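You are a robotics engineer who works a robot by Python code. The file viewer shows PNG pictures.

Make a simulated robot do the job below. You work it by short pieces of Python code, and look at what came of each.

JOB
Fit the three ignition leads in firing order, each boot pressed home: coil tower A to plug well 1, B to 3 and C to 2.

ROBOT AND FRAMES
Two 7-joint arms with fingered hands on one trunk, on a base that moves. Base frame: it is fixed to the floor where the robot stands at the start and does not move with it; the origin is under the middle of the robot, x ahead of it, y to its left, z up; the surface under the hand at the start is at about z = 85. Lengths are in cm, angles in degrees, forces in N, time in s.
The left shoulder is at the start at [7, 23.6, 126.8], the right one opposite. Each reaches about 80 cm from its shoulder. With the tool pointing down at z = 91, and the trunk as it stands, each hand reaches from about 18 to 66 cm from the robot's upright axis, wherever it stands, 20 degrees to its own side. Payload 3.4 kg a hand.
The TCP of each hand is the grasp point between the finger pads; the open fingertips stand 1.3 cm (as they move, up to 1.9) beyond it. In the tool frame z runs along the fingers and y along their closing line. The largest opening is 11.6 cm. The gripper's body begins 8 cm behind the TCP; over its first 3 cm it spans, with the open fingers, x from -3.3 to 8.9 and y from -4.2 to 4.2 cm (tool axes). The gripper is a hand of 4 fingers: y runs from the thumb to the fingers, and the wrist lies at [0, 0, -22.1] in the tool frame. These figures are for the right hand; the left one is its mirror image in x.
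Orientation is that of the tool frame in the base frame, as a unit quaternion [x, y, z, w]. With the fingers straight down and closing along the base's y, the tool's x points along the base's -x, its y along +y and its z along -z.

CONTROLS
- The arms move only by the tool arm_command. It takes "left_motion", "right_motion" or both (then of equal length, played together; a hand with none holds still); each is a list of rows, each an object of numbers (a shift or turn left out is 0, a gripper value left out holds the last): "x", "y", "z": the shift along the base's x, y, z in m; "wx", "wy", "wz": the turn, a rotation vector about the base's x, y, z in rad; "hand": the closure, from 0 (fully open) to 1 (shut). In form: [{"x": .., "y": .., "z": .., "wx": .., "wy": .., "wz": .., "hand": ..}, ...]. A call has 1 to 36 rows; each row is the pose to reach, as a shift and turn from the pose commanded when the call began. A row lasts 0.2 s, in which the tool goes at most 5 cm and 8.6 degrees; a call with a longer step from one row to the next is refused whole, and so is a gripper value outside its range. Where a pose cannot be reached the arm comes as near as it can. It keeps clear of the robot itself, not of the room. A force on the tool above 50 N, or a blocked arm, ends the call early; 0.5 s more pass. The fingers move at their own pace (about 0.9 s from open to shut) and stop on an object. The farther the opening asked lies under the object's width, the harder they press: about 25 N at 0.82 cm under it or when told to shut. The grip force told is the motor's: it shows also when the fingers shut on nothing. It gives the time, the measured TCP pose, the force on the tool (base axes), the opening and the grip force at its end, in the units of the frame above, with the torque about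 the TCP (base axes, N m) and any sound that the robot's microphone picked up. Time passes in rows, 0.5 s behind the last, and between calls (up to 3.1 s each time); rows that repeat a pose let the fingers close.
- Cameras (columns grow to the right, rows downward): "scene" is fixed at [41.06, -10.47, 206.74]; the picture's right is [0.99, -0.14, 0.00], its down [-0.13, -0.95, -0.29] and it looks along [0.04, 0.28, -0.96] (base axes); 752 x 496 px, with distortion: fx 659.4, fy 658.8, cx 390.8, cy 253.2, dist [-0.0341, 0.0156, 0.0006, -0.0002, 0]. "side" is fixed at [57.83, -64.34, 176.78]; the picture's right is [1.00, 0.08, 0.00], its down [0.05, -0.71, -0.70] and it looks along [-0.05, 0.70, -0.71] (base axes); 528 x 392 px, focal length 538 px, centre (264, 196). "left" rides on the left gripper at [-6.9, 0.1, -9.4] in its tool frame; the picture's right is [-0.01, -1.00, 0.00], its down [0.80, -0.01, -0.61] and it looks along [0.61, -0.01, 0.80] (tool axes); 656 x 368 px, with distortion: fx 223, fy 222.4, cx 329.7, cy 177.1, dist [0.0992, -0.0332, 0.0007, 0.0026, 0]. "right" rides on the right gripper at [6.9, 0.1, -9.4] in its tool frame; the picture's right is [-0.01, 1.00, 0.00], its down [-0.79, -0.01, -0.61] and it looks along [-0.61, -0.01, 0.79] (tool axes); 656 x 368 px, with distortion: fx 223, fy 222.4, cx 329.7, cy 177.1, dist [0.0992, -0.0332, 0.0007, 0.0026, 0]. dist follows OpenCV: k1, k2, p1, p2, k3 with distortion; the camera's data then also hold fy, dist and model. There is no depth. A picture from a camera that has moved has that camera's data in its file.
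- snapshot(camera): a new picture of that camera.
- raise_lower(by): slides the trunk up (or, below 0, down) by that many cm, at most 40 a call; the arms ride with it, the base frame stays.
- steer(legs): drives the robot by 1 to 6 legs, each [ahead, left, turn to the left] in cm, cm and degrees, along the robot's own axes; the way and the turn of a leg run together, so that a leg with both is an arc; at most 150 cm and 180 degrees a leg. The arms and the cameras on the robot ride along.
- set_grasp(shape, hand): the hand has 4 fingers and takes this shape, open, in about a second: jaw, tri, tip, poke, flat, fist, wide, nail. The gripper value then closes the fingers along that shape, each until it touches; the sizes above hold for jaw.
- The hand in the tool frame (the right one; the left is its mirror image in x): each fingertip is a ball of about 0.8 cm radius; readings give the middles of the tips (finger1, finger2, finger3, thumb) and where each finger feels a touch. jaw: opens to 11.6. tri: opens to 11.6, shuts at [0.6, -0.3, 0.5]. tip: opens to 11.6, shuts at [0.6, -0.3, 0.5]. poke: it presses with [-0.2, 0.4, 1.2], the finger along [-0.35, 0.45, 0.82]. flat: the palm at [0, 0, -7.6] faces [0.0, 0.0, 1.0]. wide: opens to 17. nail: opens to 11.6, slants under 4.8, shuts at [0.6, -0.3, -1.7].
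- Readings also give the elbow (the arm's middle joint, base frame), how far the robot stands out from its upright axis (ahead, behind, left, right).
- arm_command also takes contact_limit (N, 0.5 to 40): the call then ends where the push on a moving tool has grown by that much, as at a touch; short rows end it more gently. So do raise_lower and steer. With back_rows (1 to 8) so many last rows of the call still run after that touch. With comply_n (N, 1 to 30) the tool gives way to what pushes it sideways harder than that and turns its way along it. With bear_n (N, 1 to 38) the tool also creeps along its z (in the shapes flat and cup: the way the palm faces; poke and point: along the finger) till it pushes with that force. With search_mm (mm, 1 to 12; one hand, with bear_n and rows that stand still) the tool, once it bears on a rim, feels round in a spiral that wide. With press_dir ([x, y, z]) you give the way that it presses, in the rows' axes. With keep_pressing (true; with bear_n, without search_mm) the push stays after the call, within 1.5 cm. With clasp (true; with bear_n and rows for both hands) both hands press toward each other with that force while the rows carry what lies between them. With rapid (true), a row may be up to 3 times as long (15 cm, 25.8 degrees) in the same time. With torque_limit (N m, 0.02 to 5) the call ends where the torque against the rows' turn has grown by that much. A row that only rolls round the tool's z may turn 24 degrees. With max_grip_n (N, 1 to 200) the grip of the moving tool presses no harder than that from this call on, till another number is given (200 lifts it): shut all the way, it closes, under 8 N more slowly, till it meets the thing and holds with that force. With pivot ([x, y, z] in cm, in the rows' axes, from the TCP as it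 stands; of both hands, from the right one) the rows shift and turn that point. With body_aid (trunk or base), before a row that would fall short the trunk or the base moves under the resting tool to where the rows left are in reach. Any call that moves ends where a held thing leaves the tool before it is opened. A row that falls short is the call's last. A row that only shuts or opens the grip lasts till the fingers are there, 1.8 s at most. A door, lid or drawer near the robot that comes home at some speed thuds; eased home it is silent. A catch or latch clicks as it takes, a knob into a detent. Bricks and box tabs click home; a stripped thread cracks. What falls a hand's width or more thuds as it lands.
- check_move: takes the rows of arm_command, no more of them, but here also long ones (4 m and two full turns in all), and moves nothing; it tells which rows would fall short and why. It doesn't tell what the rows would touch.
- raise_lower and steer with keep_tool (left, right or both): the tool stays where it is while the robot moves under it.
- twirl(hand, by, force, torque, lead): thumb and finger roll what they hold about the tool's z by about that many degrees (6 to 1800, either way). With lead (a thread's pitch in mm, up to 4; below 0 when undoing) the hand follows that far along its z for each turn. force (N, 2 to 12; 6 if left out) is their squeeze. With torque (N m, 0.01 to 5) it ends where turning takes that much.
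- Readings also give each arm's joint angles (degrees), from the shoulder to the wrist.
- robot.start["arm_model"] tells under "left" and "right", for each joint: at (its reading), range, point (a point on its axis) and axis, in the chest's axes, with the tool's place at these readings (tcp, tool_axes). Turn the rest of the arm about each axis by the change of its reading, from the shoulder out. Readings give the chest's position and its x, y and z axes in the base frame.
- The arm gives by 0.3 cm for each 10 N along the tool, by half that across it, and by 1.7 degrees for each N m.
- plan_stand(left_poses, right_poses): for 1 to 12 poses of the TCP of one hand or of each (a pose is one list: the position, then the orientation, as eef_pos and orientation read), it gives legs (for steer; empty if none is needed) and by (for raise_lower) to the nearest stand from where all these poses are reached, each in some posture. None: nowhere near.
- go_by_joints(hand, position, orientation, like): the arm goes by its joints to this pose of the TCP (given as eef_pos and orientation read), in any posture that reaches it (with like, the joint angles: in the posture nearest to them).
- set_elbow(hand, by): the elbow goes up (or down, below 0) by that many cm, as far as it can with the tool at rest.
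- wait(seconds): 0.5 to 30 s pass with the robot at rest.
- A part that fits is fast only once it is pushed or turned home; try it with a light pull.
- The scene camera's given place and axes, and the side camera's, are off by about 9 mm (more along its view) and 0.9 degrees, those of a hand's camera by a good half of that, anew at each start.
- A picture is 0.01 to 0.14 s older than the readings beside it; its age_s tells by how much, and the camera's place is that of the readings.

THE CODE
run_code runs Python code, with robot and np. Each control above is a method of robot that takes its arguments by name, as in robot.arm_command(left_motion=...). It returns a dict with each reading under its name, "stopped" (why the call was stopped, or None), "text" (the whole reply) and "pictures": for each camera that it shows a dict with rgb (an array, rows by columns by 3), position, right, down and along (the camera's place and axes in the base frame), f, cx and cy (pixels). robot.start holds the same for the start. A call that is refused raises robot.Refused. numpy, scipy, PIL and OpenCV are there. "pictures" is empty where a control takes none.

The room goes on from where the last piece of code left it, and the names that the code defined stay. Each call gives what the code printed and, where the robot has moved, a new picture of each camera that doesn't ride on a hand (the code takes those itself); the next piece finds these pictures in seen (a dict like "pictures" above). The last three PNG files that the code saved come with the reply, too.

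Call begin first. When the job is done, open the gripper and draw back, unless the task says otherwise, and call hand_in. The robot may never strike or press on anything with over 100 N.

Request:
begin()

```text
The code runs in /workdir/runs/start0.
time: 0.0
left_eef_pos: [36.56, 36.57, 115.26]
left_orientation: [0.0, 1.0, 0.001, -0.001]
left_force: [-0.2, 0.3, -0.3]
left_ft_torque: [0.0, 0.02, 0.0]
left_width: 11.6
left_finger_force: 0.1
left_shape: jaw
left_fingertips: [[-1.89, 6.61, 0.47], [1.87, 6.58, 0.45], [1.97, -6.62, 0.52], [-1.83, -6.6, 0.52]]
left_joint angles: [7.5, 108.9, 4.1, 120.5, -67.8, 90.4, -60.0]
left_elbow: [8.6, 49.37, 136.48]
right_eef_pos: [50.02, -39.5, 112.76]
right_orientation: [0.001, 1.0, 0.0, 0.0]
right_force: [0.3, 0.2, 0.6]
right_ft_torque: [-0.01, 0.01, -0.06]
right_width: 11.6
right_finger_force: 0.0
right_shape: jaw
right_fingertips: [[1.82, 6.67, 0.49], [-1.98, 6.51, 0.61], [-1.91, -6.59, 0.48], [1.89, -6.59, 0.51]]
right_joint angles: [99.8, 65.1, -88.6, 85.3, -86.7, 100.5, 110.7]
right_elbow: [20.96, -47.3, 129.48]
trunk travel left (down, up): [-77.5, 16.5]
robot x, y, heading: [0.51, 0.34, 0.0]
stands out: [54.7, 26.3, 56.8, 53.2]
chest position: [0.24, -0.02, 126.87]
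chest axes: [[1.0, 0.0, -0.0021], [0.0, 1.0, 0.0], [0.0021, 0.0, 1.0]]
at 0 s; pictures: scene, side
```

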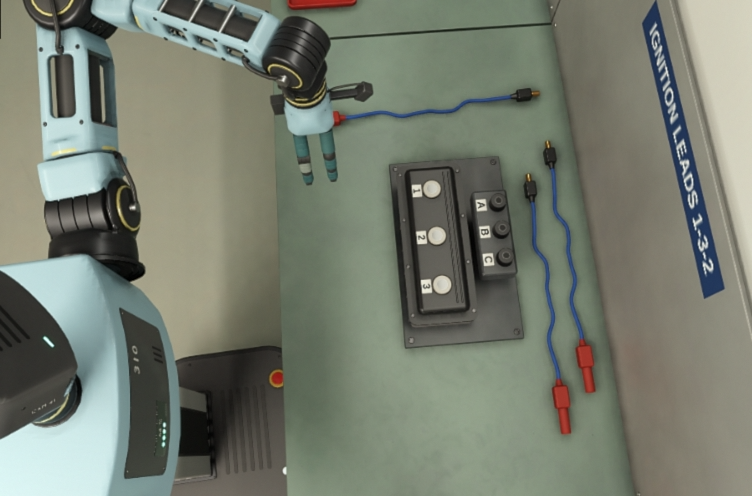

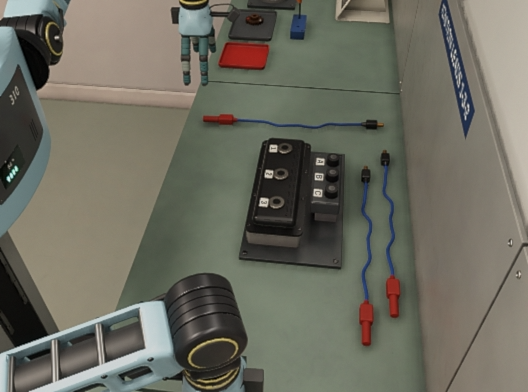

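```python
import cv2, json
from PIL import Image
print(robot.start.keys())
print(robot.start['arm_model'])
P=robot.start['pictures']
for k,v in P.items():
    print(k,{a:b for a,b in v.items() if a!='rgb'})
def save(name,rgb,box=None,s=1):
    im=Image.fromarray(rgb)
    if box: im=im.crop(box)
    if s!=1: im=im.resize((int(im.width*s),int(im.height*s)),Image.BICUBIC)
    im.save(name)
save('a.png',P['scene']['rgb'],(370,60,630,450),3)
save('b.png',P['side']['rgb'],(190,90,430,360),4)
r=robot.snapshot(camera='left'); print(r['text'])
save('c.png',r['pictures']['left']['rgb'],None,2)
```

```text
dict_keys(['stopped', 'text', 'time', 'left_eef_pos', 'left_orientation', 'left_force', 'left_ft_torque', 'left_width', 'left_finger_force', 'left_shape', 'left_fingertips', 'left_joint angles', 'left_elbow', 'right_eef_pos', 'right_orientation', 'right_force', 'right_ft_torque', 'right_width', 'right_finger_force', 'right_shape', 'right_fingertips', 'right_joint angles', 'right_elbow', 'trunk travel left (down, up)', 'robot x, y, heading', 'stands out', 'chest position', 'chest axes', 'pictures', 'arm_model'])
{'left': {'at': [7.51, 108.94, 4.14, 120.46, -67.79, 90.37, -60.01], 'range': [[-66.0, 170.0], [-23.0, 147.0], [-147.0, 147.0], [2.0, 144.0], [-164.0, 164.0], [-115.0, 115.0], [-172.0, 172.0]], 'point': [[6.73, 16.92, 0.02], [6.73, 23.61, 0.02], [6.38, 31.37, 2.66], [8.36, 49.41, 9.4], [18.09, 46.86, 10.57], [35.97, 36.55, 10.77], [35.98, 36.55, 5.27]], 'axis': [[0.0, -1.0, 0.0], [0.9911, 0.0, 0.1327], [0.0431, -0.9458, -0.3217], [0.1968, 0.3238, -0.9254], [-0.8662, 0.4996, -0.0094], [0.4997, 0.8662, 0.0009], [-0.0029, 0.0007, 1.0]], 'slides': [False, False, False, False, False, False, False], 'tcp': [36.03, 36.53, -11.37], 'tool_axes': [[-1.0, -0.0002, -0.0029], [-0.0001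, 1.0, -0.0007], [0.0029, -0.0007, -1.0]]}, 'right': {'at': [99.77, 65.08, -88.55, 85.31, -86.7, 100.53, 110.67], 'range': [[-66.0, 170.0], [-23.0, 147.0], [-147.0, 147.0], [2.0, 144.0], [-164.0, 164.0], [-115.0, 115.0], [-172.0, 172.0]], 'point': [[6.73, -16.92, 0.02], [6.73, -23.61, 0.02], [10.14, -31.05, 0.62], [20.63, -47.21, 2.52], [30.54, -46.54, 4.49], [49.52, -39.4, 8.33], [49.54, -39.4, 2.83]], 'axis': [[0.0, -1.0, 0.0], [0.1719, 0.0, -0.9851], [0.4151, -0.9069, 0.0724], [-0.1943, -0.0106, 0.9809], [0.9197, 0.3457, 0.186], [-0.3517, 0.9361, -0.0009], [0.0033, 0.0003, -1.0]], 'slides': [False, False, False, False, False, False, False], 'tcp': [49.6, -39.4, -13.81], 'tool_axes': [[-1.0, 0.0014, -0.0033], [0.0014, 1.0, 0.0003], [0.0033, 0.0003, -1.0]]}}
scene {'position': array([ 41.06, -10.47, 206.74]), 'right': array([ 0.9901, -0.1402,  0.    ]), 'down': array([-0.1343, -0.9482, -0.2879]), 'along': array([ 0.0404,  0.285 , -0.9577]), 'f': 659.4, 'cx': 390.8, 'cy': 253.2, 'fy': 658.8, 'dist': array([-0.0341,  0.0156,  0.0006, -0.0002,  0.    ]), 'model': 'radial', 'age_s': 0.042}
right {'position': array([ 43.11, -39.3 , 122.22]), 'right': array([1.170e-02, 9.999e-01, 1.000e-04]), 'down': array([ 0.7947, -0.0094,  0.6069]), 'along': array([ 0.6069, -0.007 , -0.7947]), 'f': 223.0, 'cx': 329.7, 'cy': 177.1, 'fy': 222.4, 'dist': array([ 0.0992, -0.0332,  0.0007,  0.0026,  0.    ]), 'model': 'radial', 'age_s': 0.042}
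left {'position': array([ 43.56,  36.57, 124.67]), 'right': array([ 9.2e-03, -1.0e+00, -2.0e-04]), 'down': array([-0.7939, -0.0074,  0.608 ]), 'along': array([-0.608 , -0.0054, -0.794 ]), 'f': 223.0, 'cx': 329.7, 'cy': 177.1, 'fy': 222.4, 'dist': array([ 0.0992, -0.0332,  0.0007,  0.0026,  0.    ]), 'model': 'radial', 'age_s': 0.033}
side {'position': array([ 57.83, -64.34, 176.78]), 'right': array([0.9972, 0.0751, 0.    ]), 'down': array([ 0.0534, -0.7093, -0.7028]), 'along': array([-0.0528,  0.7009, -0.7113]), 'f': 538.5, 'cx': 264.0, 'cy': 196.0, 'age_s': 0.022}
taken
at 0 s; pictures: a.png, b.png, c.png
```

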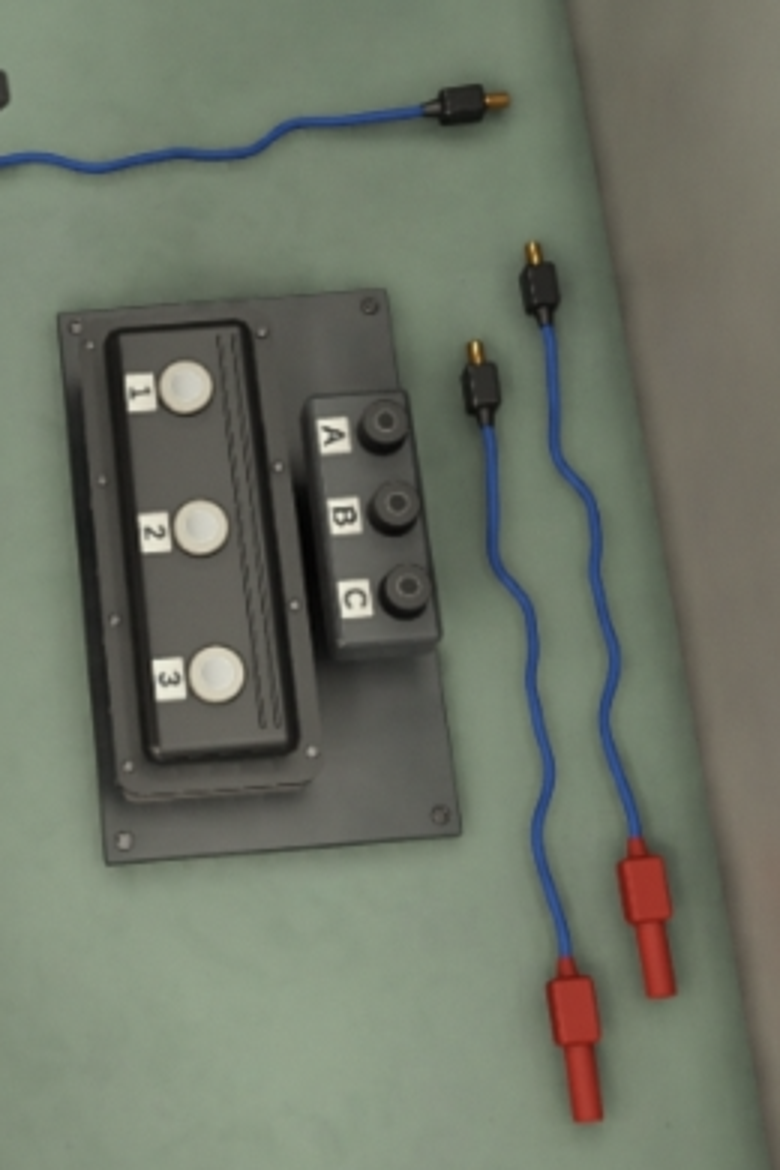

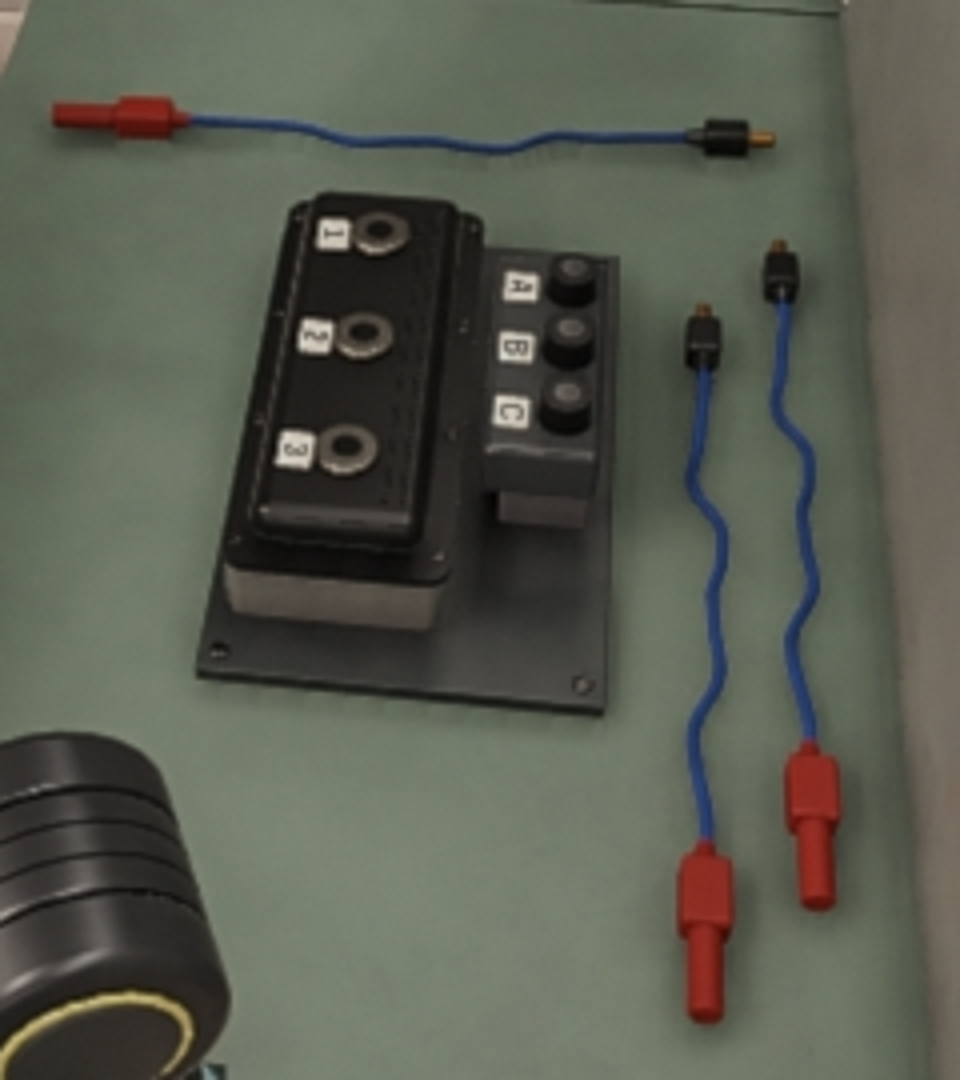

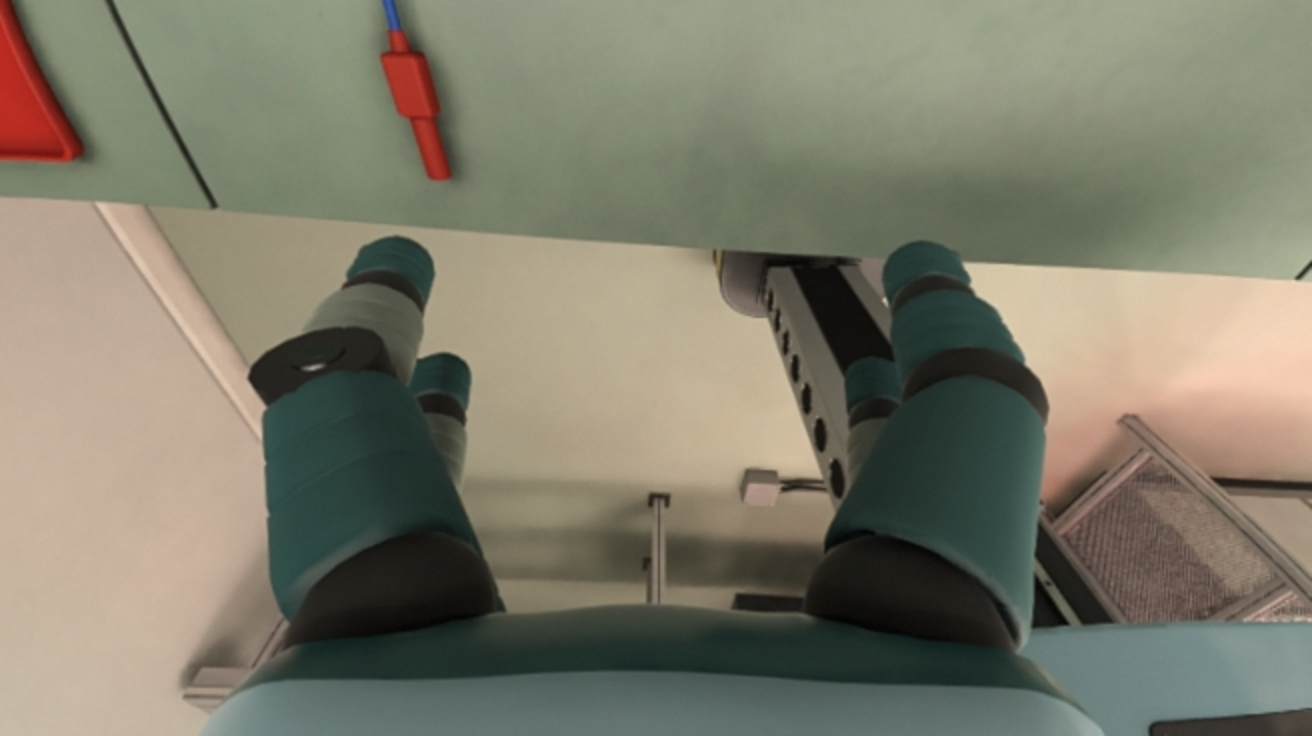

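```python
from scipy.spatial.transform import Rotation as Rot
np.set_printoptions(precision=2,suppress=True,linewidth=160)
def K(c):
    return np.array([[c['f'],0,c['cx']],[0,c.get('fy',c['f']),c['cy']],[0,0,1.]]), np.array(c.get('dist',np.zeros(5)),float)
def Rc(c): return np.array([c['right'],c['down'],c['along']])
def ray(c,u,v):
    k,d=K(c)
    p=cv2.undistortPointsIter(np.array([[[u,v]]],float),k,d,None,None,(3,100,1e-9))[0,0]
    w=Rc(c).T@np.array([p[0],p[1],1.]); return np.array(c['position'],float), w/np.linalg.norm(w)
def onz(c,u,v,z):
    o,w=ray(c,u,v); return o+w*(z-o[2])/w[2]
def proj(c,X):
    X=np.atleast_2d(np.array(X,float)); k,d=K(c)
    Y=(X-c['position'])@Rc(c).T
    return cv2.projectPoints(Y,np.zeros(3),np.zeros(3),k,d)[0][:,0]
def tri(obs):
    A=np.zeros((3,3));b=np.zeros(3);rs=[]
    for c,u,v in obs:
        o,w=ray(c,u,v);M=np.eye(3)-np.outer(w,w);A+=M;b+=M@o;rs.append((o,M))
    X=np.linalg.solve(A,b)
    return X,[round(float(np.linalg.norm(M@(X-o))),2) for o,M in rs]
sc=P['scene'];sd=P['side']
def A_(x,y): return (370+x/3-.5,60+y/3-.5)
def B_(x,y): return (190+x/4-.5,90+y/4-.5)
pts={'w1':((186,386),(381,231)),'w2':((201,527),(364,335)),'w3':((217,673),(346,447)),
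'A':((386,421),(573,268)),'B':((397,503),(570,329)),'C':((408,586),(567,393)),
'pl_fr':((461,833),(604,711)),'pl_nr':((106,863),(197,673)),'pl_fl':((386,290),(619,258)),
'L1pin':((510,100),(776,139)),'L1blk':((462,103),(726,137)),
'L2pin':((474,342),(703,305)),'L2blk':((481,385),(703,338)),'L2red':((574,1010),(706,895)),'L2tip':((588,1120),(706,1015)),
'L3pin':((532,243),(778,241)),'L3blk':((540,287),(781,273)),'L3red':((645,888),(812,790)),'L3tip':((661,995),(818,903))}
for k,(a,b) in pts.items():
    print(k,*tri([(sc,*A_(*a)),(sd,*B_(*b))]))
for p in [(53,115),(145,117)]: print(onz(sd,*B_(*p),86))
for p in [(556,25),(600,250),(637,490),(275,100),(287,490)]: print(onz(sc,*p,85))
print(robot.start['text'])
```

```text
w1 [55.23 34.8  93.13] [0.13, 0.13]
w2 [54.69 25.61 93.11] [0.14, 0.14]
w3 [54.17 16.44 93.32] [0.17, 0.17]
A [66.53 30.06 95.08] [0.05, 0.05]
B [66.23 24.81 95.12] [0.09, 0.09]
C [65.95 19.63 95.15] [0.15, 0.15]
pl_fr [68.57  6.22 84.8 ] [0.24, 0.24]
pl_nr [46.58  7.62 84.14] [0.33, 0.33]
pl_fl [70.62 43.08 84.87] [0.04, 0.04]
L1pin [81.74 55.89 85.34] [0.02, 0.02]
L1blk [78.43 56.26 85.05] [0.05, 0.05]
L2pin [75.66 38.33 85.37] [0.09, 0.09]
L2blk [75.49 35.22 85.41] [0.08, 0.08]
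L2red [73.07 -5.41 85.79] [0.31, 0.31]
L2tip [ 72.68 -11.81  85.53] [0.37, 0.37]
L3pin [80.94 44.88 85.45] [0.02, 0.02]
L3blk [80.8  41.57 85.56] [0.06, 0.06]
L3red [78.83  1.13 85.94] [0.24, 0.24]
L3tip [78.55 -5.29 85.54] [0.3, 0.3]
[31.94 53.97 86.  ]
[38.31 54.22 86.  ]
[88.9  71.93 85.  ]
[86.42 20.73 85.  ]
[ 82.84 -23.21  85.  ]
[27.03 62.11 85.  ]
[ 22.19 -14.49  85.  ]
time: 0.0
left_eef_pos: [36.56, 36.57, 115.26]
left_orientation: [0.0, 1.0, 0.001, -0.001]
left_force: [-0.2, 0.3, -0.3]
left_ft_torque: [0.0, 0.02, 0.0]
left_width: 11.6
left_finger_force: 0.1
left_shape: jaw
left_fingertips: [[-1.89, 6.61, 0.47], [1.87, 6.58, 0.45], [1.97, -6.62, 0.52], [-1.83, -6.6, 0.52]]
left_joint angles: [7.5, 108.9, 4.1, 120.5, -67.8, 90.4, -60.0]
left_elbow: [8.6, 49.37, 136.48]
right_eef_pos: [50.02, -39.5, 112.76]
right_orientation: [0.001, 1.0, 0.0, 0.0]
right_force: [0.3, 0.2, 0.6]
right_ft_torque: [-0.01, 0.01, -0.06]
right_width: 11.6
right_finger_force: 0.0
right_shape: jaw
right_fingertips: [[1.82, 6.67, 0.49], [-1.98, 6.51, 0.61], [-1.91, -6.59, 0.48], [1.89, -6.59, 0.51]]
right_joint angles: [99.8, 65.1, -88.6, 85.3, -86.7, 100.5, 110.7]
right_elbow: [20.96, -47.3, 129.48]
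trunk travel left (down, up): [-77.5, 16.5]
robot x, y, heading: [0.51, 0.34, 0.0]
stands out: [54.7, 26.3, 56.8, 53.2]
chest position: [0.24, -0.02, 126.87]
chest axes: [[1.0, 0.0, -0.0021], [0.0, 1.0, 0.0], [0.0021, 0.0, 1.0]]
at 0 s; pictures: none, as the robot has not moved
```

```python
def tile(ims,name,cols=2,s=1):
    h=max(i.shape[0] for i in ims);w=max(i.shape[1] for i in ims)
    rows=(len(ims)+cols-1)//cols
    T=np.zeros((rows*h,cols*w,3),np.uint8)
    for n,i in enumerate(ims): T[n//cols*h:n//cols*h+i.shape[0],n%cols*w:n%cols*w+i.shape[1]]=i
    save(name,T,None,s)
ims=[]
for sh in ['tip','tri','jaw']:
    r=robot.set_grasp(shape=sh,hand='left'); print(sh,r['left_width'],r['left_fingertips'])
    for h in [0.6,0.8]:
        r=robot.arm_command(left_motion=[{'hand':h}]*3)
        print(h,r['left_width'],r['left_fingertips'])
    ims.append(robot.snapshot(camera='left')['pictures']['left']['rgb'])
    ims.append(cv2.resize(robot.snapshot(camera='scene')['pictures']['scene']['rgb'][60:200,220:400],None,fx=2.6,fy=2.6,interpolation=cv2.INTER_CUBIC))
tile(ims,'a.png')
print(r['text']); print(r['pictures'].keys())
```

```text
tip 11.6 [[-1.89, 6.61, 0.47], [1.87, 6.58, 0.45], [1.97, -6.62, 0.52], [-1.83, -6.6, 0.52]]
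0.6 4.61 [[-1.87, 3.09, 0.38], [1.87, 3.06, 0.36], [1.85, -3.08, 0.44], [-1.88, -3.15, 0.49]]
0.8 2.3 [[-1.97, 1.87, 0.47], [1.9, 1.86, 0.37], [1.87, -1.83, 0.4], [-1.9, -1.92, 0.55]]
tri 11.53 [[-1.9, 6.37, 0.47], [1.9, 6.48, 0.49], [1.89, -6.5, 0.49], [-1.83, -6.55, 0.46]]
0.6 4.56 [[-2.0, 3.08, 0.38], [1.89, 3.05, 0.44], [1.87, -3.15, 0.56], [-1.96, -3.07, 0.47]]
0.8 2.36 [[-1.87, 1.74, 0.4], [1.85, 1.81, 0.43], [1.89, -1.81, 0.34], [-1.89, -1.88, 0.4]]
jaw 11.52 [[-1.92, 6.52, 0.48], [1.93, 6.53, 0.43], [1.92, -6.51, 0.5], [-1.88, -6.54, 0.52]]
0.6 4.66 [[-1.87, 3.1, 0.47], [1.9, 3.12, 0.52], [1.87, -3.05, 0.36], [-1.89, -3.08, 0.53]]
0.8 2.39 [[-1.86, 1.92, 0.38], [1.9, 1.88, 0.53], [1.84, -1.93, 0.37], [-1.92, -2.01, 0.35]]
time: 14.2
left_eef_pos: [36.43, 36.63, 115.32]
left_orientation: [0.0, 1.0, 0.001, -0.001]
left_force: [-0.6, -0.1, 0.3]
left_mean force: [0.05, -0.14, -0.13]
left_ft_torque: [-0.01, 0.02, 0.01]
left_width: 2.39
left_finger_force: 0.1
left_shape: jaw
left_fingertips: [[-1.86, 1.92, 0.38], [1.9, 1.88, 0.53], [1.84, -1.93, 0.37], [-1.92, -2.01, 0.35]]
left_joint angles: [8.5, 108.6, 3.5, 120.7, -67.9, 90.8, -60.0]
left_elbow: [8.36, 49.73, 136.2]
right_eef_pos: [50.04, -39.48, 112.8]
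right_orientation: [0.001, 1.0, 0.0, 0.0]
right_force: [0.7, -0.3, -0.6]
right_mean force: [0.05, 0.27, -0.2]
right_ft_torque: [-0.04, -0.01, 0.02]
right_width: 11.6
right_finger_force: 0.0
right_shape: jaw
right_fingertips: [[1.82, 6.67, 0.49], [-1.98, 6.51, 0.61], [-1.91, -6.59, 0.48], [1.89, -6.59, 0.51]]
right_joint angles: [99.8, 65.0, -88.5, 85.2, -86.7, 100.6, 110.6]
right_elbow: [20.73, -47.42, 129.29]
left joints allow a turn about the tool's z of: [110.0, -250.0]
trunk travel left (down, up): [-77.5, 16.5]
robot x, y, heading: [0.51, 0.34, 0.0]
stands out: [54.7, 26.3, 56.8, 53.2]
chest position: [0.24, -0.02, 126.87]
chest axes: [[1.0, 0.0, -0.0021], [0.0, 1.0, 0.0], [0.0021, 0.0, 1.0]]
dict_keys([])
at 14 s; pictures: scene, side, a.png
```

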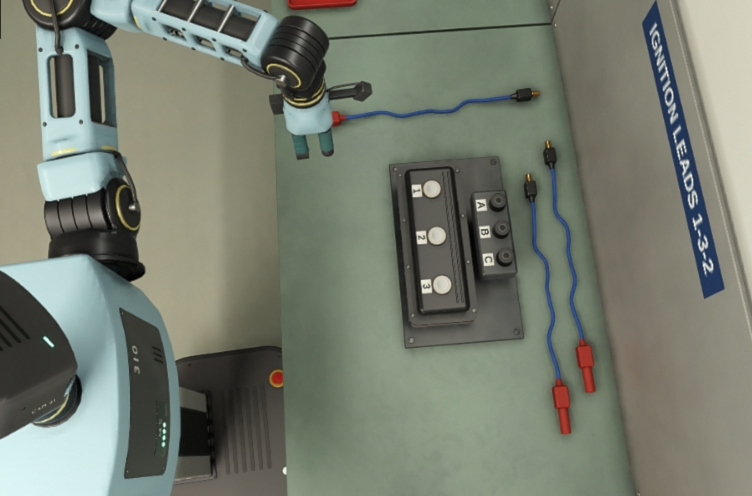

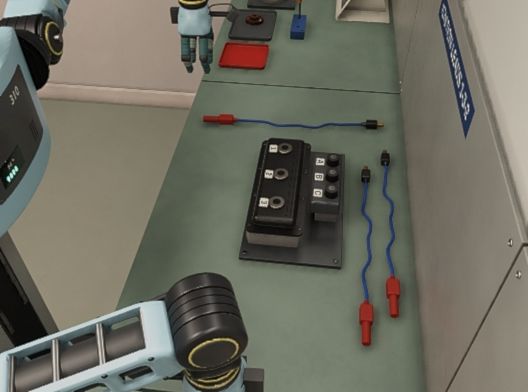

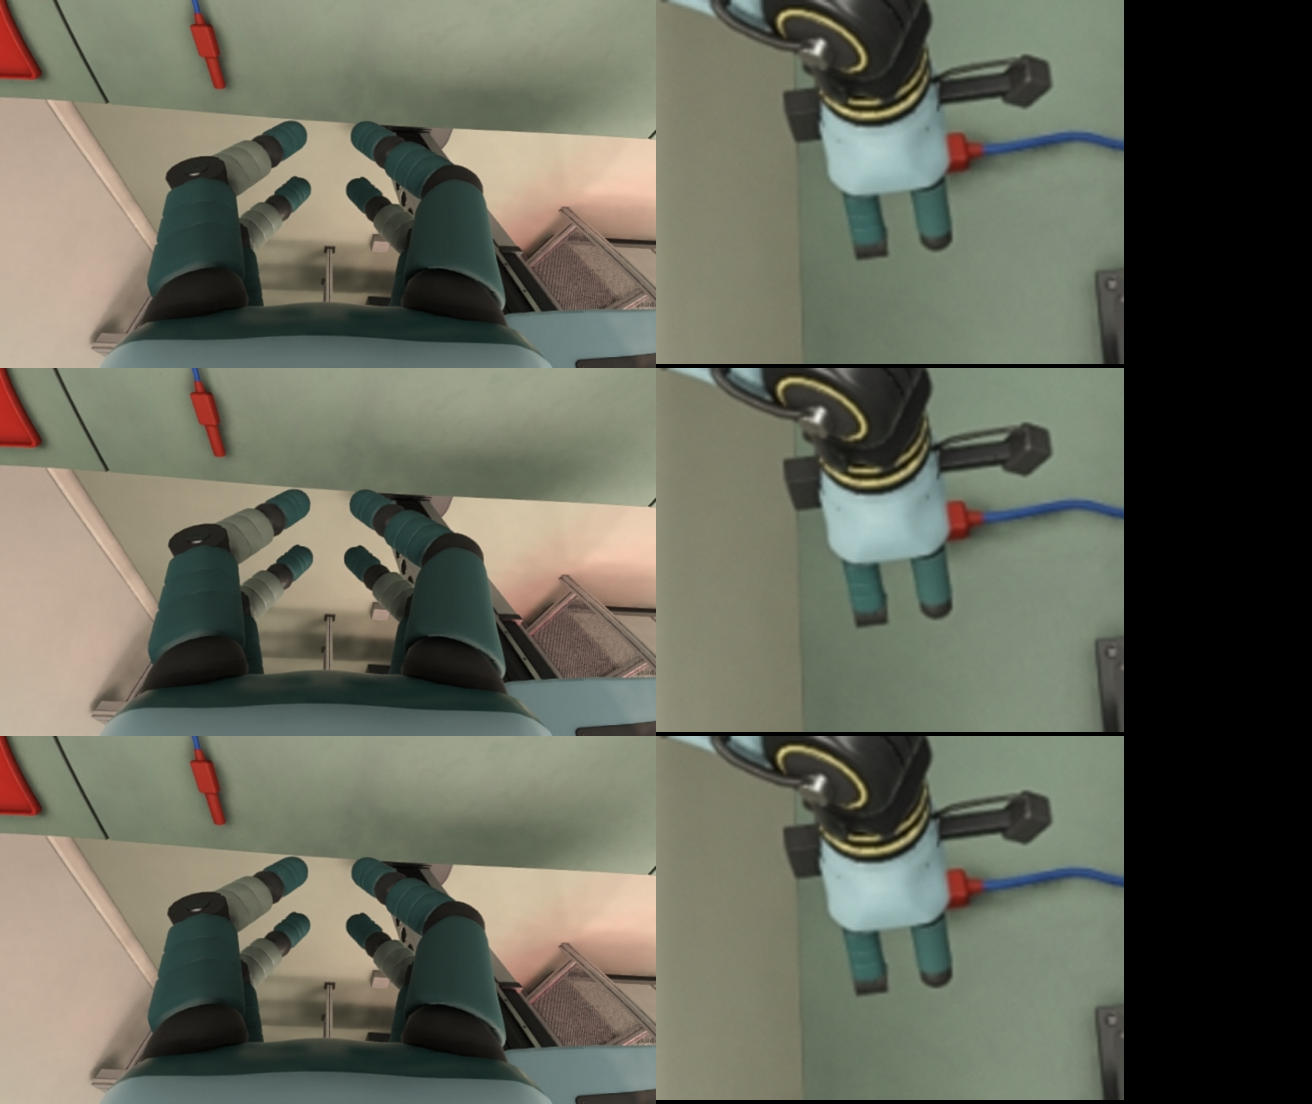

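```python
ims=[]
for sh in ['tip','nail']:
    r=robot.set_grasp(shape=sh,hand='left'); print(sh,r['left_width'],r['left_fingertips'])
    for h in ([0.9,1.0] if sh=='tip' else [0.6,0.7,0.8,0.9]):
        r=robot.arm_command(left_motion=[{'hand':h}]*3)
        print(h,r['left_width'],r['left_fingertips'])
        if h==0.9:
            ims.append(robot.snapshot(camera='left')['pictures']['left']['rgb'])
            ims.append(cv2.resize(robot.snapshot(camera='side')['pictures']['side']['rgb'][0:92,140:280],None,fx=4,fy=4,interpolation=cv2.INTER_CUBIC))
tile(ims,'a.png')
r=robot.set_grasp(shape='jaw',hand='left')
print(proj(sc,P['left']['position']))
save('b.png',robot.snapshot(camera='right')['pictures']['right']['rgb'],None,2)
```

```text
tip 11.41 [[-1.87, 6.55, 0.46], [1.89, 6.3, 0.44], [1.98, -6.34, 0.49], [-1.91, -6.44, 0.43]]
0.9 1.01 [[-1.83, 1.13, 0.38], [1.89, 1.13, 0.37], [1.89, -1.17, 0.39], [-1.87, -1.3, 0.35]]
1.0 0.0 [[-1.88, 0.45, 0.43], [1.95, 0.46, 0.41], [1.86, -0.5, 0.47], [-1.93, -0.44, 0.3]]
nail 11.52 [[-1.88, 5.79, 0.62], [1.9, 5.78, 0.7], [1.86, -5.82, 0.77], [-1.93, -6.23, 0.59]]
0.6 4.62 [[-1.95, 2.84, -1.36], [1.93, 2.76, -1.4], [1.91, -2.83, -1.42], [-1.84, -2.8, -1.44]]
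0.7 3.43 [[-2.01, 2.49, -1.68], [1.91, 2.49, -1.72], [1.9, -2.5, -1.73], [-1.87, -2.5, -1.65]]
0.8 2.24 [[-1.94, 1.92, -1.67], [1.92, 1.92, -1.67], [1.88, -1.9, -1.64], [-1.87, -1.93, -1.78]]
0.9 1.2 [[-1.93, 1.41, -1.81], [1.9, 1.46, -1.8], [1.9, -1.43, -1.78], [-1.83, -1.33, -1.7]]
[[361.36 101.11]]
at 26 s; pictures: scene, side, a.png, b.png
```

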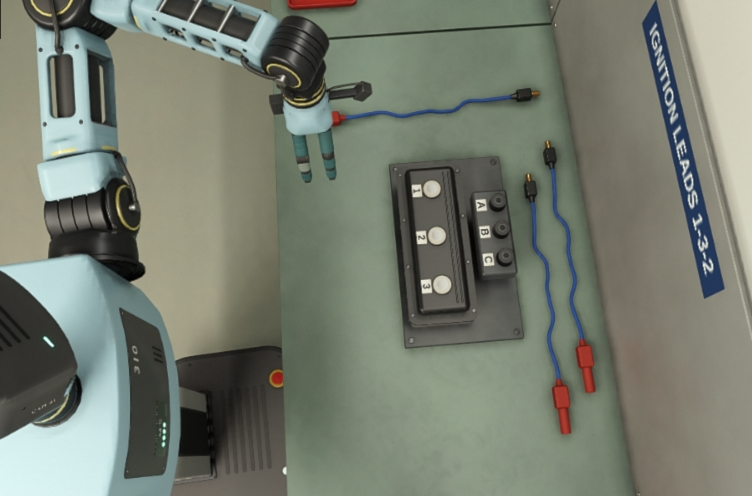

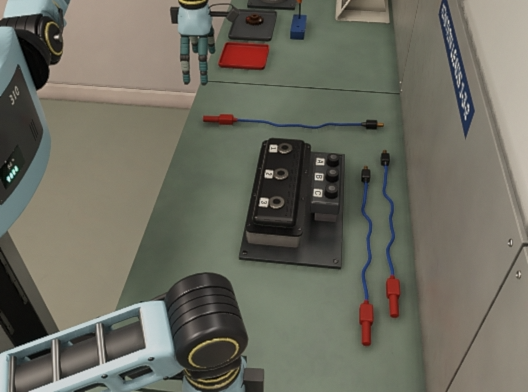

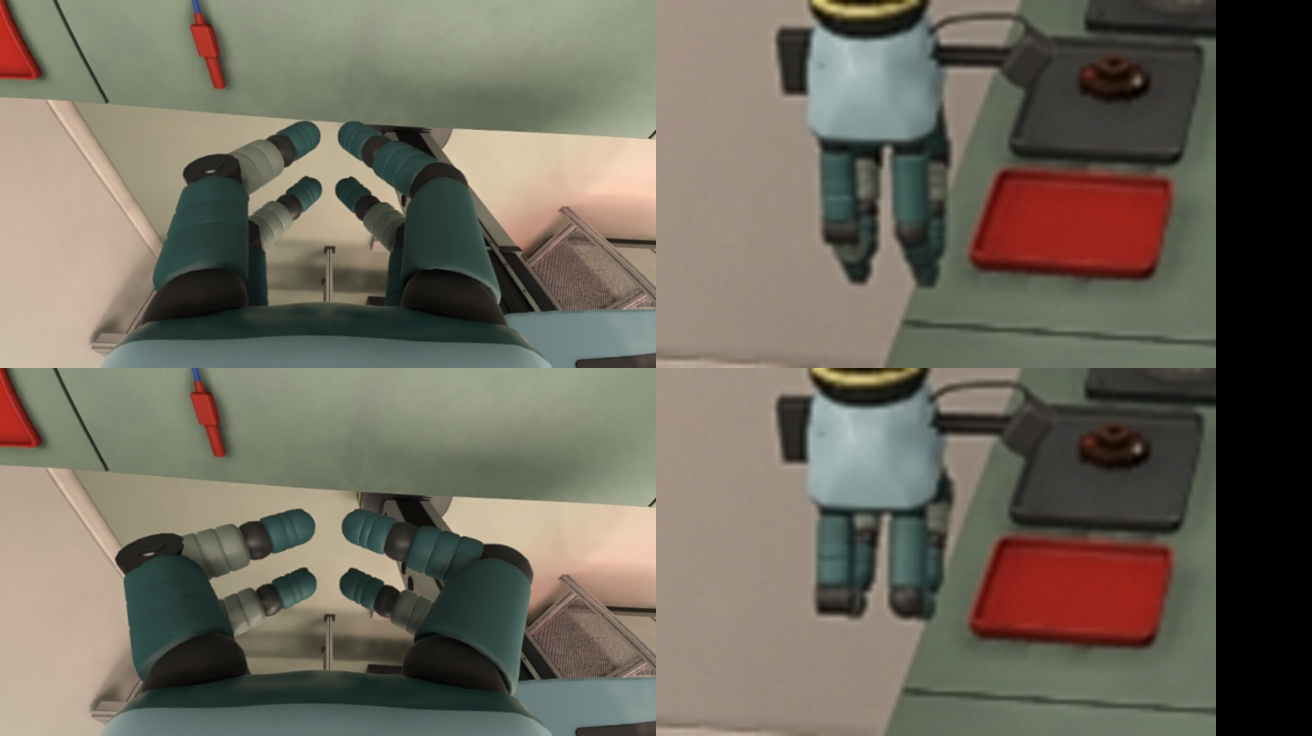

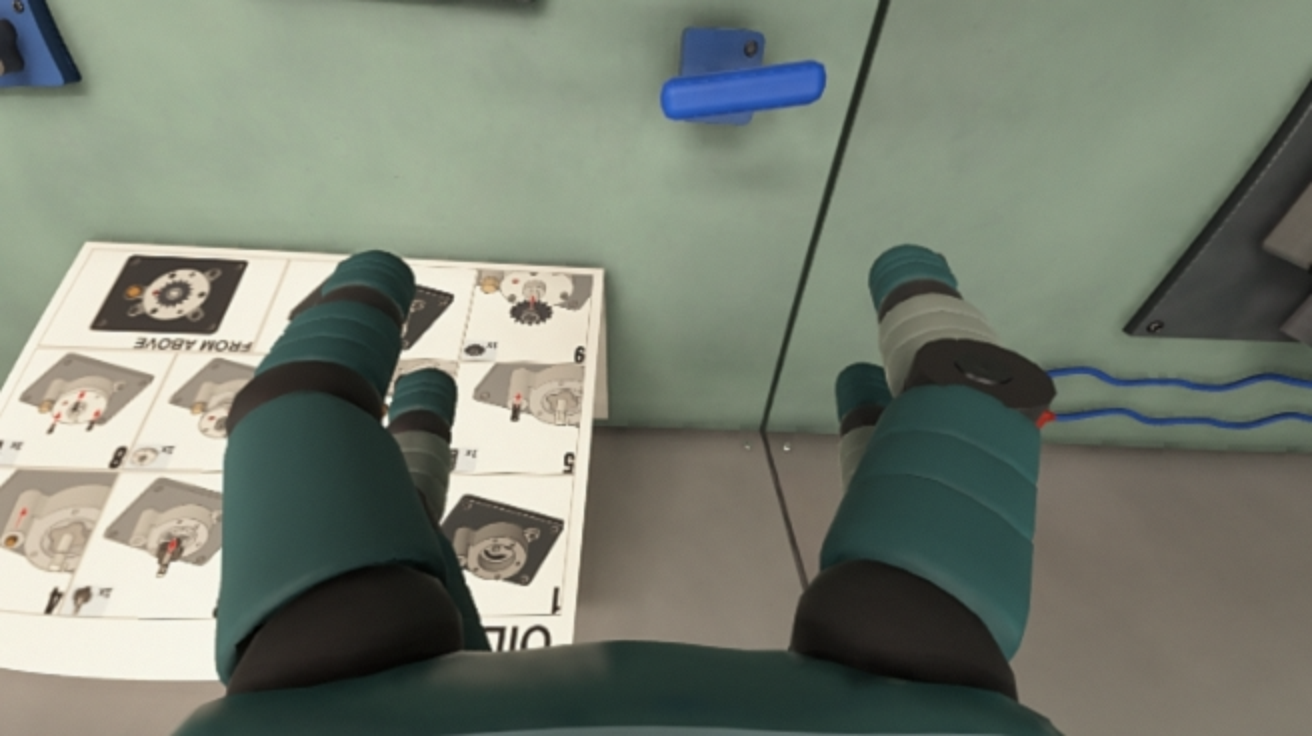

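```python
def unit(v): v=np.array(v,float); return v/np.linalg.norm(v)
def frame(z,y):
    z=unit(z); y=np.array(y,float); y=unit(y-z*(y@z)); return np.column_stack([np.cross(y,z),y,z])
def quat(R): return [float(q) for q in Rot.from_matrix(R).as_quat()]
def pose(p,R): return [float(x) for x in p]+quat(R)
for name,h,p,R in [('L3 blk','left',[80.8,41.5,86],frame([0,0,-1],[1,0,0])),
               ('L3 red','right',[78.8,1,86],frame([0,0,-1],[1,0,0])),
               ('L2 red','right',[73,-5,86],frame([0,0,-1],[1,0,0])),
               ('L1 blk','left',[78.4,56.2,86],frame([.87,0,-.5],[0,-1,0])),
               ('L2 blk tilt','right',[75.5,35,86],frame([0,.87,-.5],[1,0,0])),
               ('L3 blk tilt','right',[80.8,41.5,86],frame([0,.87,-.5],[1,0,0])),
               ('L3 red tilt','left',[78.8,1,86],frame([0,-.87,-.5],[1,0,0])),
               ]:
    try:
        r=robot.plan_stand(**{h+'_poses':[pose(p,R)]}); print(name,r['text'])
    except robot.Refused as e: print(name,e)
save('a.png',seen['scene']['rgb'],(0,240,320,496),3)
```

```text
L3 blk legs: [[22.5, 15.0, 0.0], [0.0, 0.0, -15.0]]
by: -10.0
L3 red legs: [[22.5, 15.0, 0.0], [0.0, 0.0, 15.0]]
by: -10.0
L2 red legs: [[22.5, 15.0, 0.0]]
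by: -10.0
L1 blk legs: [[15.0, 15.0, 0.0]]
by: -10.0
L2 blk tilt legs: [[22.5, 15.0, 0.0], [0.0, 0.0, 15.0]]
by: -20.0
L3 blk tilt legs: [[22.5, 37.5, 0.0], [0.0, 0.0, 15.0]]
by: -20.0
L3 red tilt legs: [[22.5, 15.0, 0.0], [0.0, 0.0, -30.0]]
by: -10.0
at 26 s; pictures: scene, side, a.png
```

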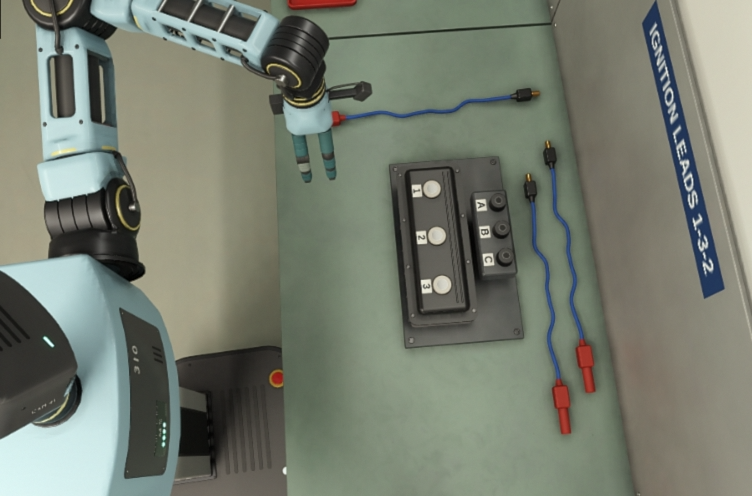

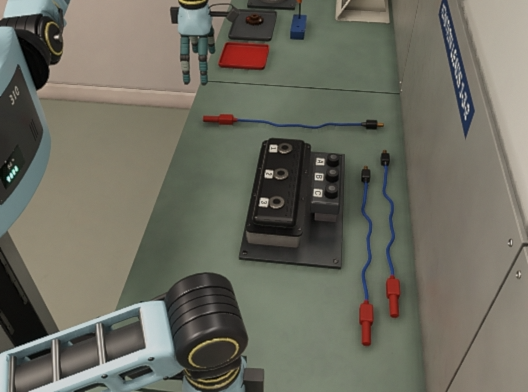

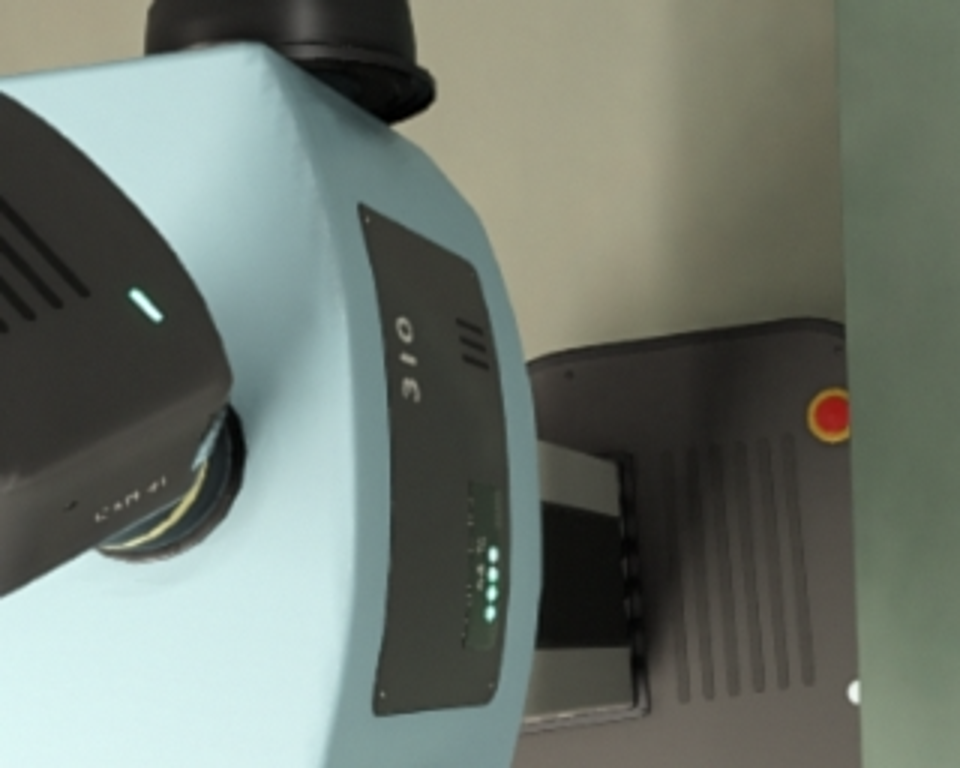

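```python
S={'r':None}
def upd(r):
    if 'left_eef_pos' in r: S['r']=r
    return r
upd(robot.wait(seconds=0.5))
def cur(h):
    r=S['r']; return np.array(r[h+'_eef_pos'],float), Rot.from_quat(r[h+'_orientation']).as_matrix()
def brief(r,hs=('left','right')):
    print('t',r['time'],'stopped:',r['stopped'],'base',r.get('robot x, y, heading'),'chest z',r['chest position'][2])
    for h in hs:
        R=Rot.from_quat(r[h+'_orientation']).as_matrix()
        print(' ',h,r[h+'_eef_pos'],'z',R[:,2],'y',R[:,1],'F',r.get(h+'_mean force',r[h+'_force']),'w',r[h+'_width'],'g',r[h+'_finger_force'],'q',r[h+'_joint angles'],'el',r[h+'_elbow'])
    for l in r['text'].split('\n'):
        if any(k in l.lower() for k in ['sound','touch','click','short','thud','heard','search','sank','felt']): print('  >>',l)
def rows_for(h,wps,step=3.0,ang=7.0,n=None):
    p0,R0=cur(h); rows=[]; pa,Ra=p0,R0
    for pb,Rb in wps:
        pb=pa if pb is None else np.array(pb,float); Rb=Ra if Rb is None else Rb
        w=Rot.from_matrix(Rb@Ra.T).as_rotvec()
        m=n or max(1,int(np.ceil(max(np.linalg.norm(pb-pa)/step,np.degrees(np.linalg.norm(w))/ang))))
        for i in range(1,m+1):
            rows.append((pa+(pb-pa)*i/m, Rot.from_rotvec(w*i/m).as_matrix()@Ra))
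        pa,Ra=pb,Rb
    return rows
def rel(rows,p0,R0,grip=None):
    out=[]
    for p,R in rows:
        d=(p-p0)/100; w=Rot.from_matrix(R@R0.T).as_rotvec()
        o=dict(x=float(d[0]),y=float(d[1]),z=float(d[2]),wx=float(w[0]),wy=float(w[1]),wz=float(w[2]))
        if grip is not None: o['hand']=float(grip)
        out.append(o)
    return out
def path(h,wps,grip=None,step=3.0,ang=7.0,quiet=False,**kw):
    rows=rows_for(h,wps,step,ang); p0,R0=cur(h)
    while rows:
        ch,rows=rows[:20 if len(rows)>24 else 24],rows[20 if len(rows)>24 else 24:]
        r=upd(robot.arm_command(**{h+'_motion':rel(ch,p0,R0,grip)},**kw))
        if r['stopped']: break
        p0,R0=ch[-1]
        if np.linalg.norm(cur(h)[0]-p0)>1.0: print('OFF TARGET',p0); break
    if not quiet or r['stopped']: brief(r,[h])
    return r
def move(h,p=None,R=None,**kw): return path(h,[(p,R)],**kw)
def check(h,wps):
    rows=rows_for(h,wps,8,20); p0,R0=cur(h)
    print(robot.check_move(**{h+'_motion':rel(rows,p0,R0)})['text'])
def snap(c): return robot.snapshot(camera=c)['pictures'][c]
def Rz(d): return Rot.from_euler('z',d,degrees=True).as_matrix()
def Rax(a,d): return Rot.from_rotvec(unit(a)*np.radians(d)).as_matrix()
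RD=frame([0,0,-1],[0,1,0])
check('left',[([14,55,108],Rz(90)@RD)])
```

```text
every row is in reach
left fingertips at the last pose, as now bent (base frame): [[7.3, 56.8, 107.5], [7.3, 53.0, 107.5], [20.5, 53.0, 107.5], [20.5, 56.8, 107.5]]
at 26 s; pictures: scene, side
```

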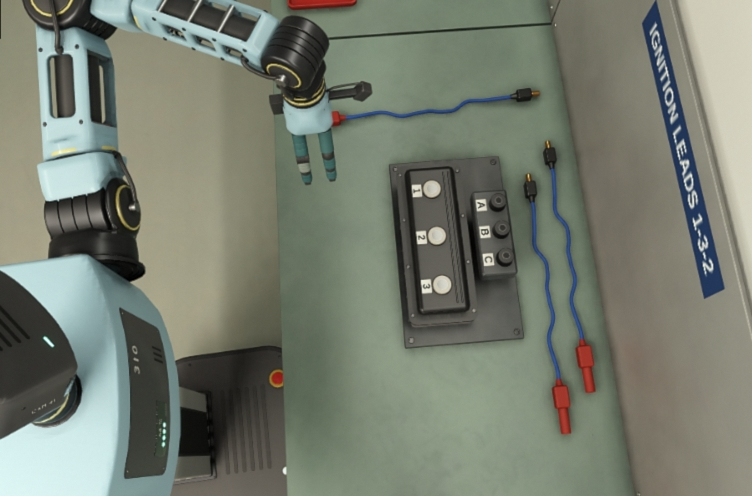

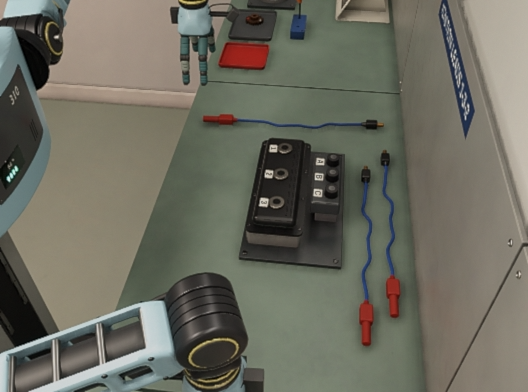

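```python
path('left',[([14,55,108],Rz(90)@RD),([10,55,95],None)],grip=0.0)
v1=snap('left'); save('a.png',v1['rgb'],None,2)
move('left',[10,55,95],Rax([1,0,0],-35)@Rz(90)@RD)
v2=snap('left'); save('b.png',v2['rgb'],None,2)
```

```text
t 31.0 stopped: None base [0.51, 0.34, 0.0] chest z 126.85
  left [9.81, 54.88, 94.94] z [ 0. -0. -1.] y [-1. -0. -0.] F [-0.4, 0.5, 0.4] w 11.57 g 0.2 q [-57.6, 19.9, 71.4, 122.5, -118.8, 100.8, -35.3] el [-13.43, 35.79, 112.84]
t 32.5 stopped: None base [0.51, 0.34, 0.0] chest z 126.93
  left [10.11, 55.16, 95.18] z [ 0.   -0.57 -0.82] y [-1. -0. -0.] F [-0.1, 0.1, 0.4] w 11.57 g 0.1 q [-53.6, 39.6, 67.3, 85.6, -92.6, 115.7, -43.5] el [-7.66, 42.97, 114.57]
at 33 s; pictures: scene, side, a.png, b.png
```

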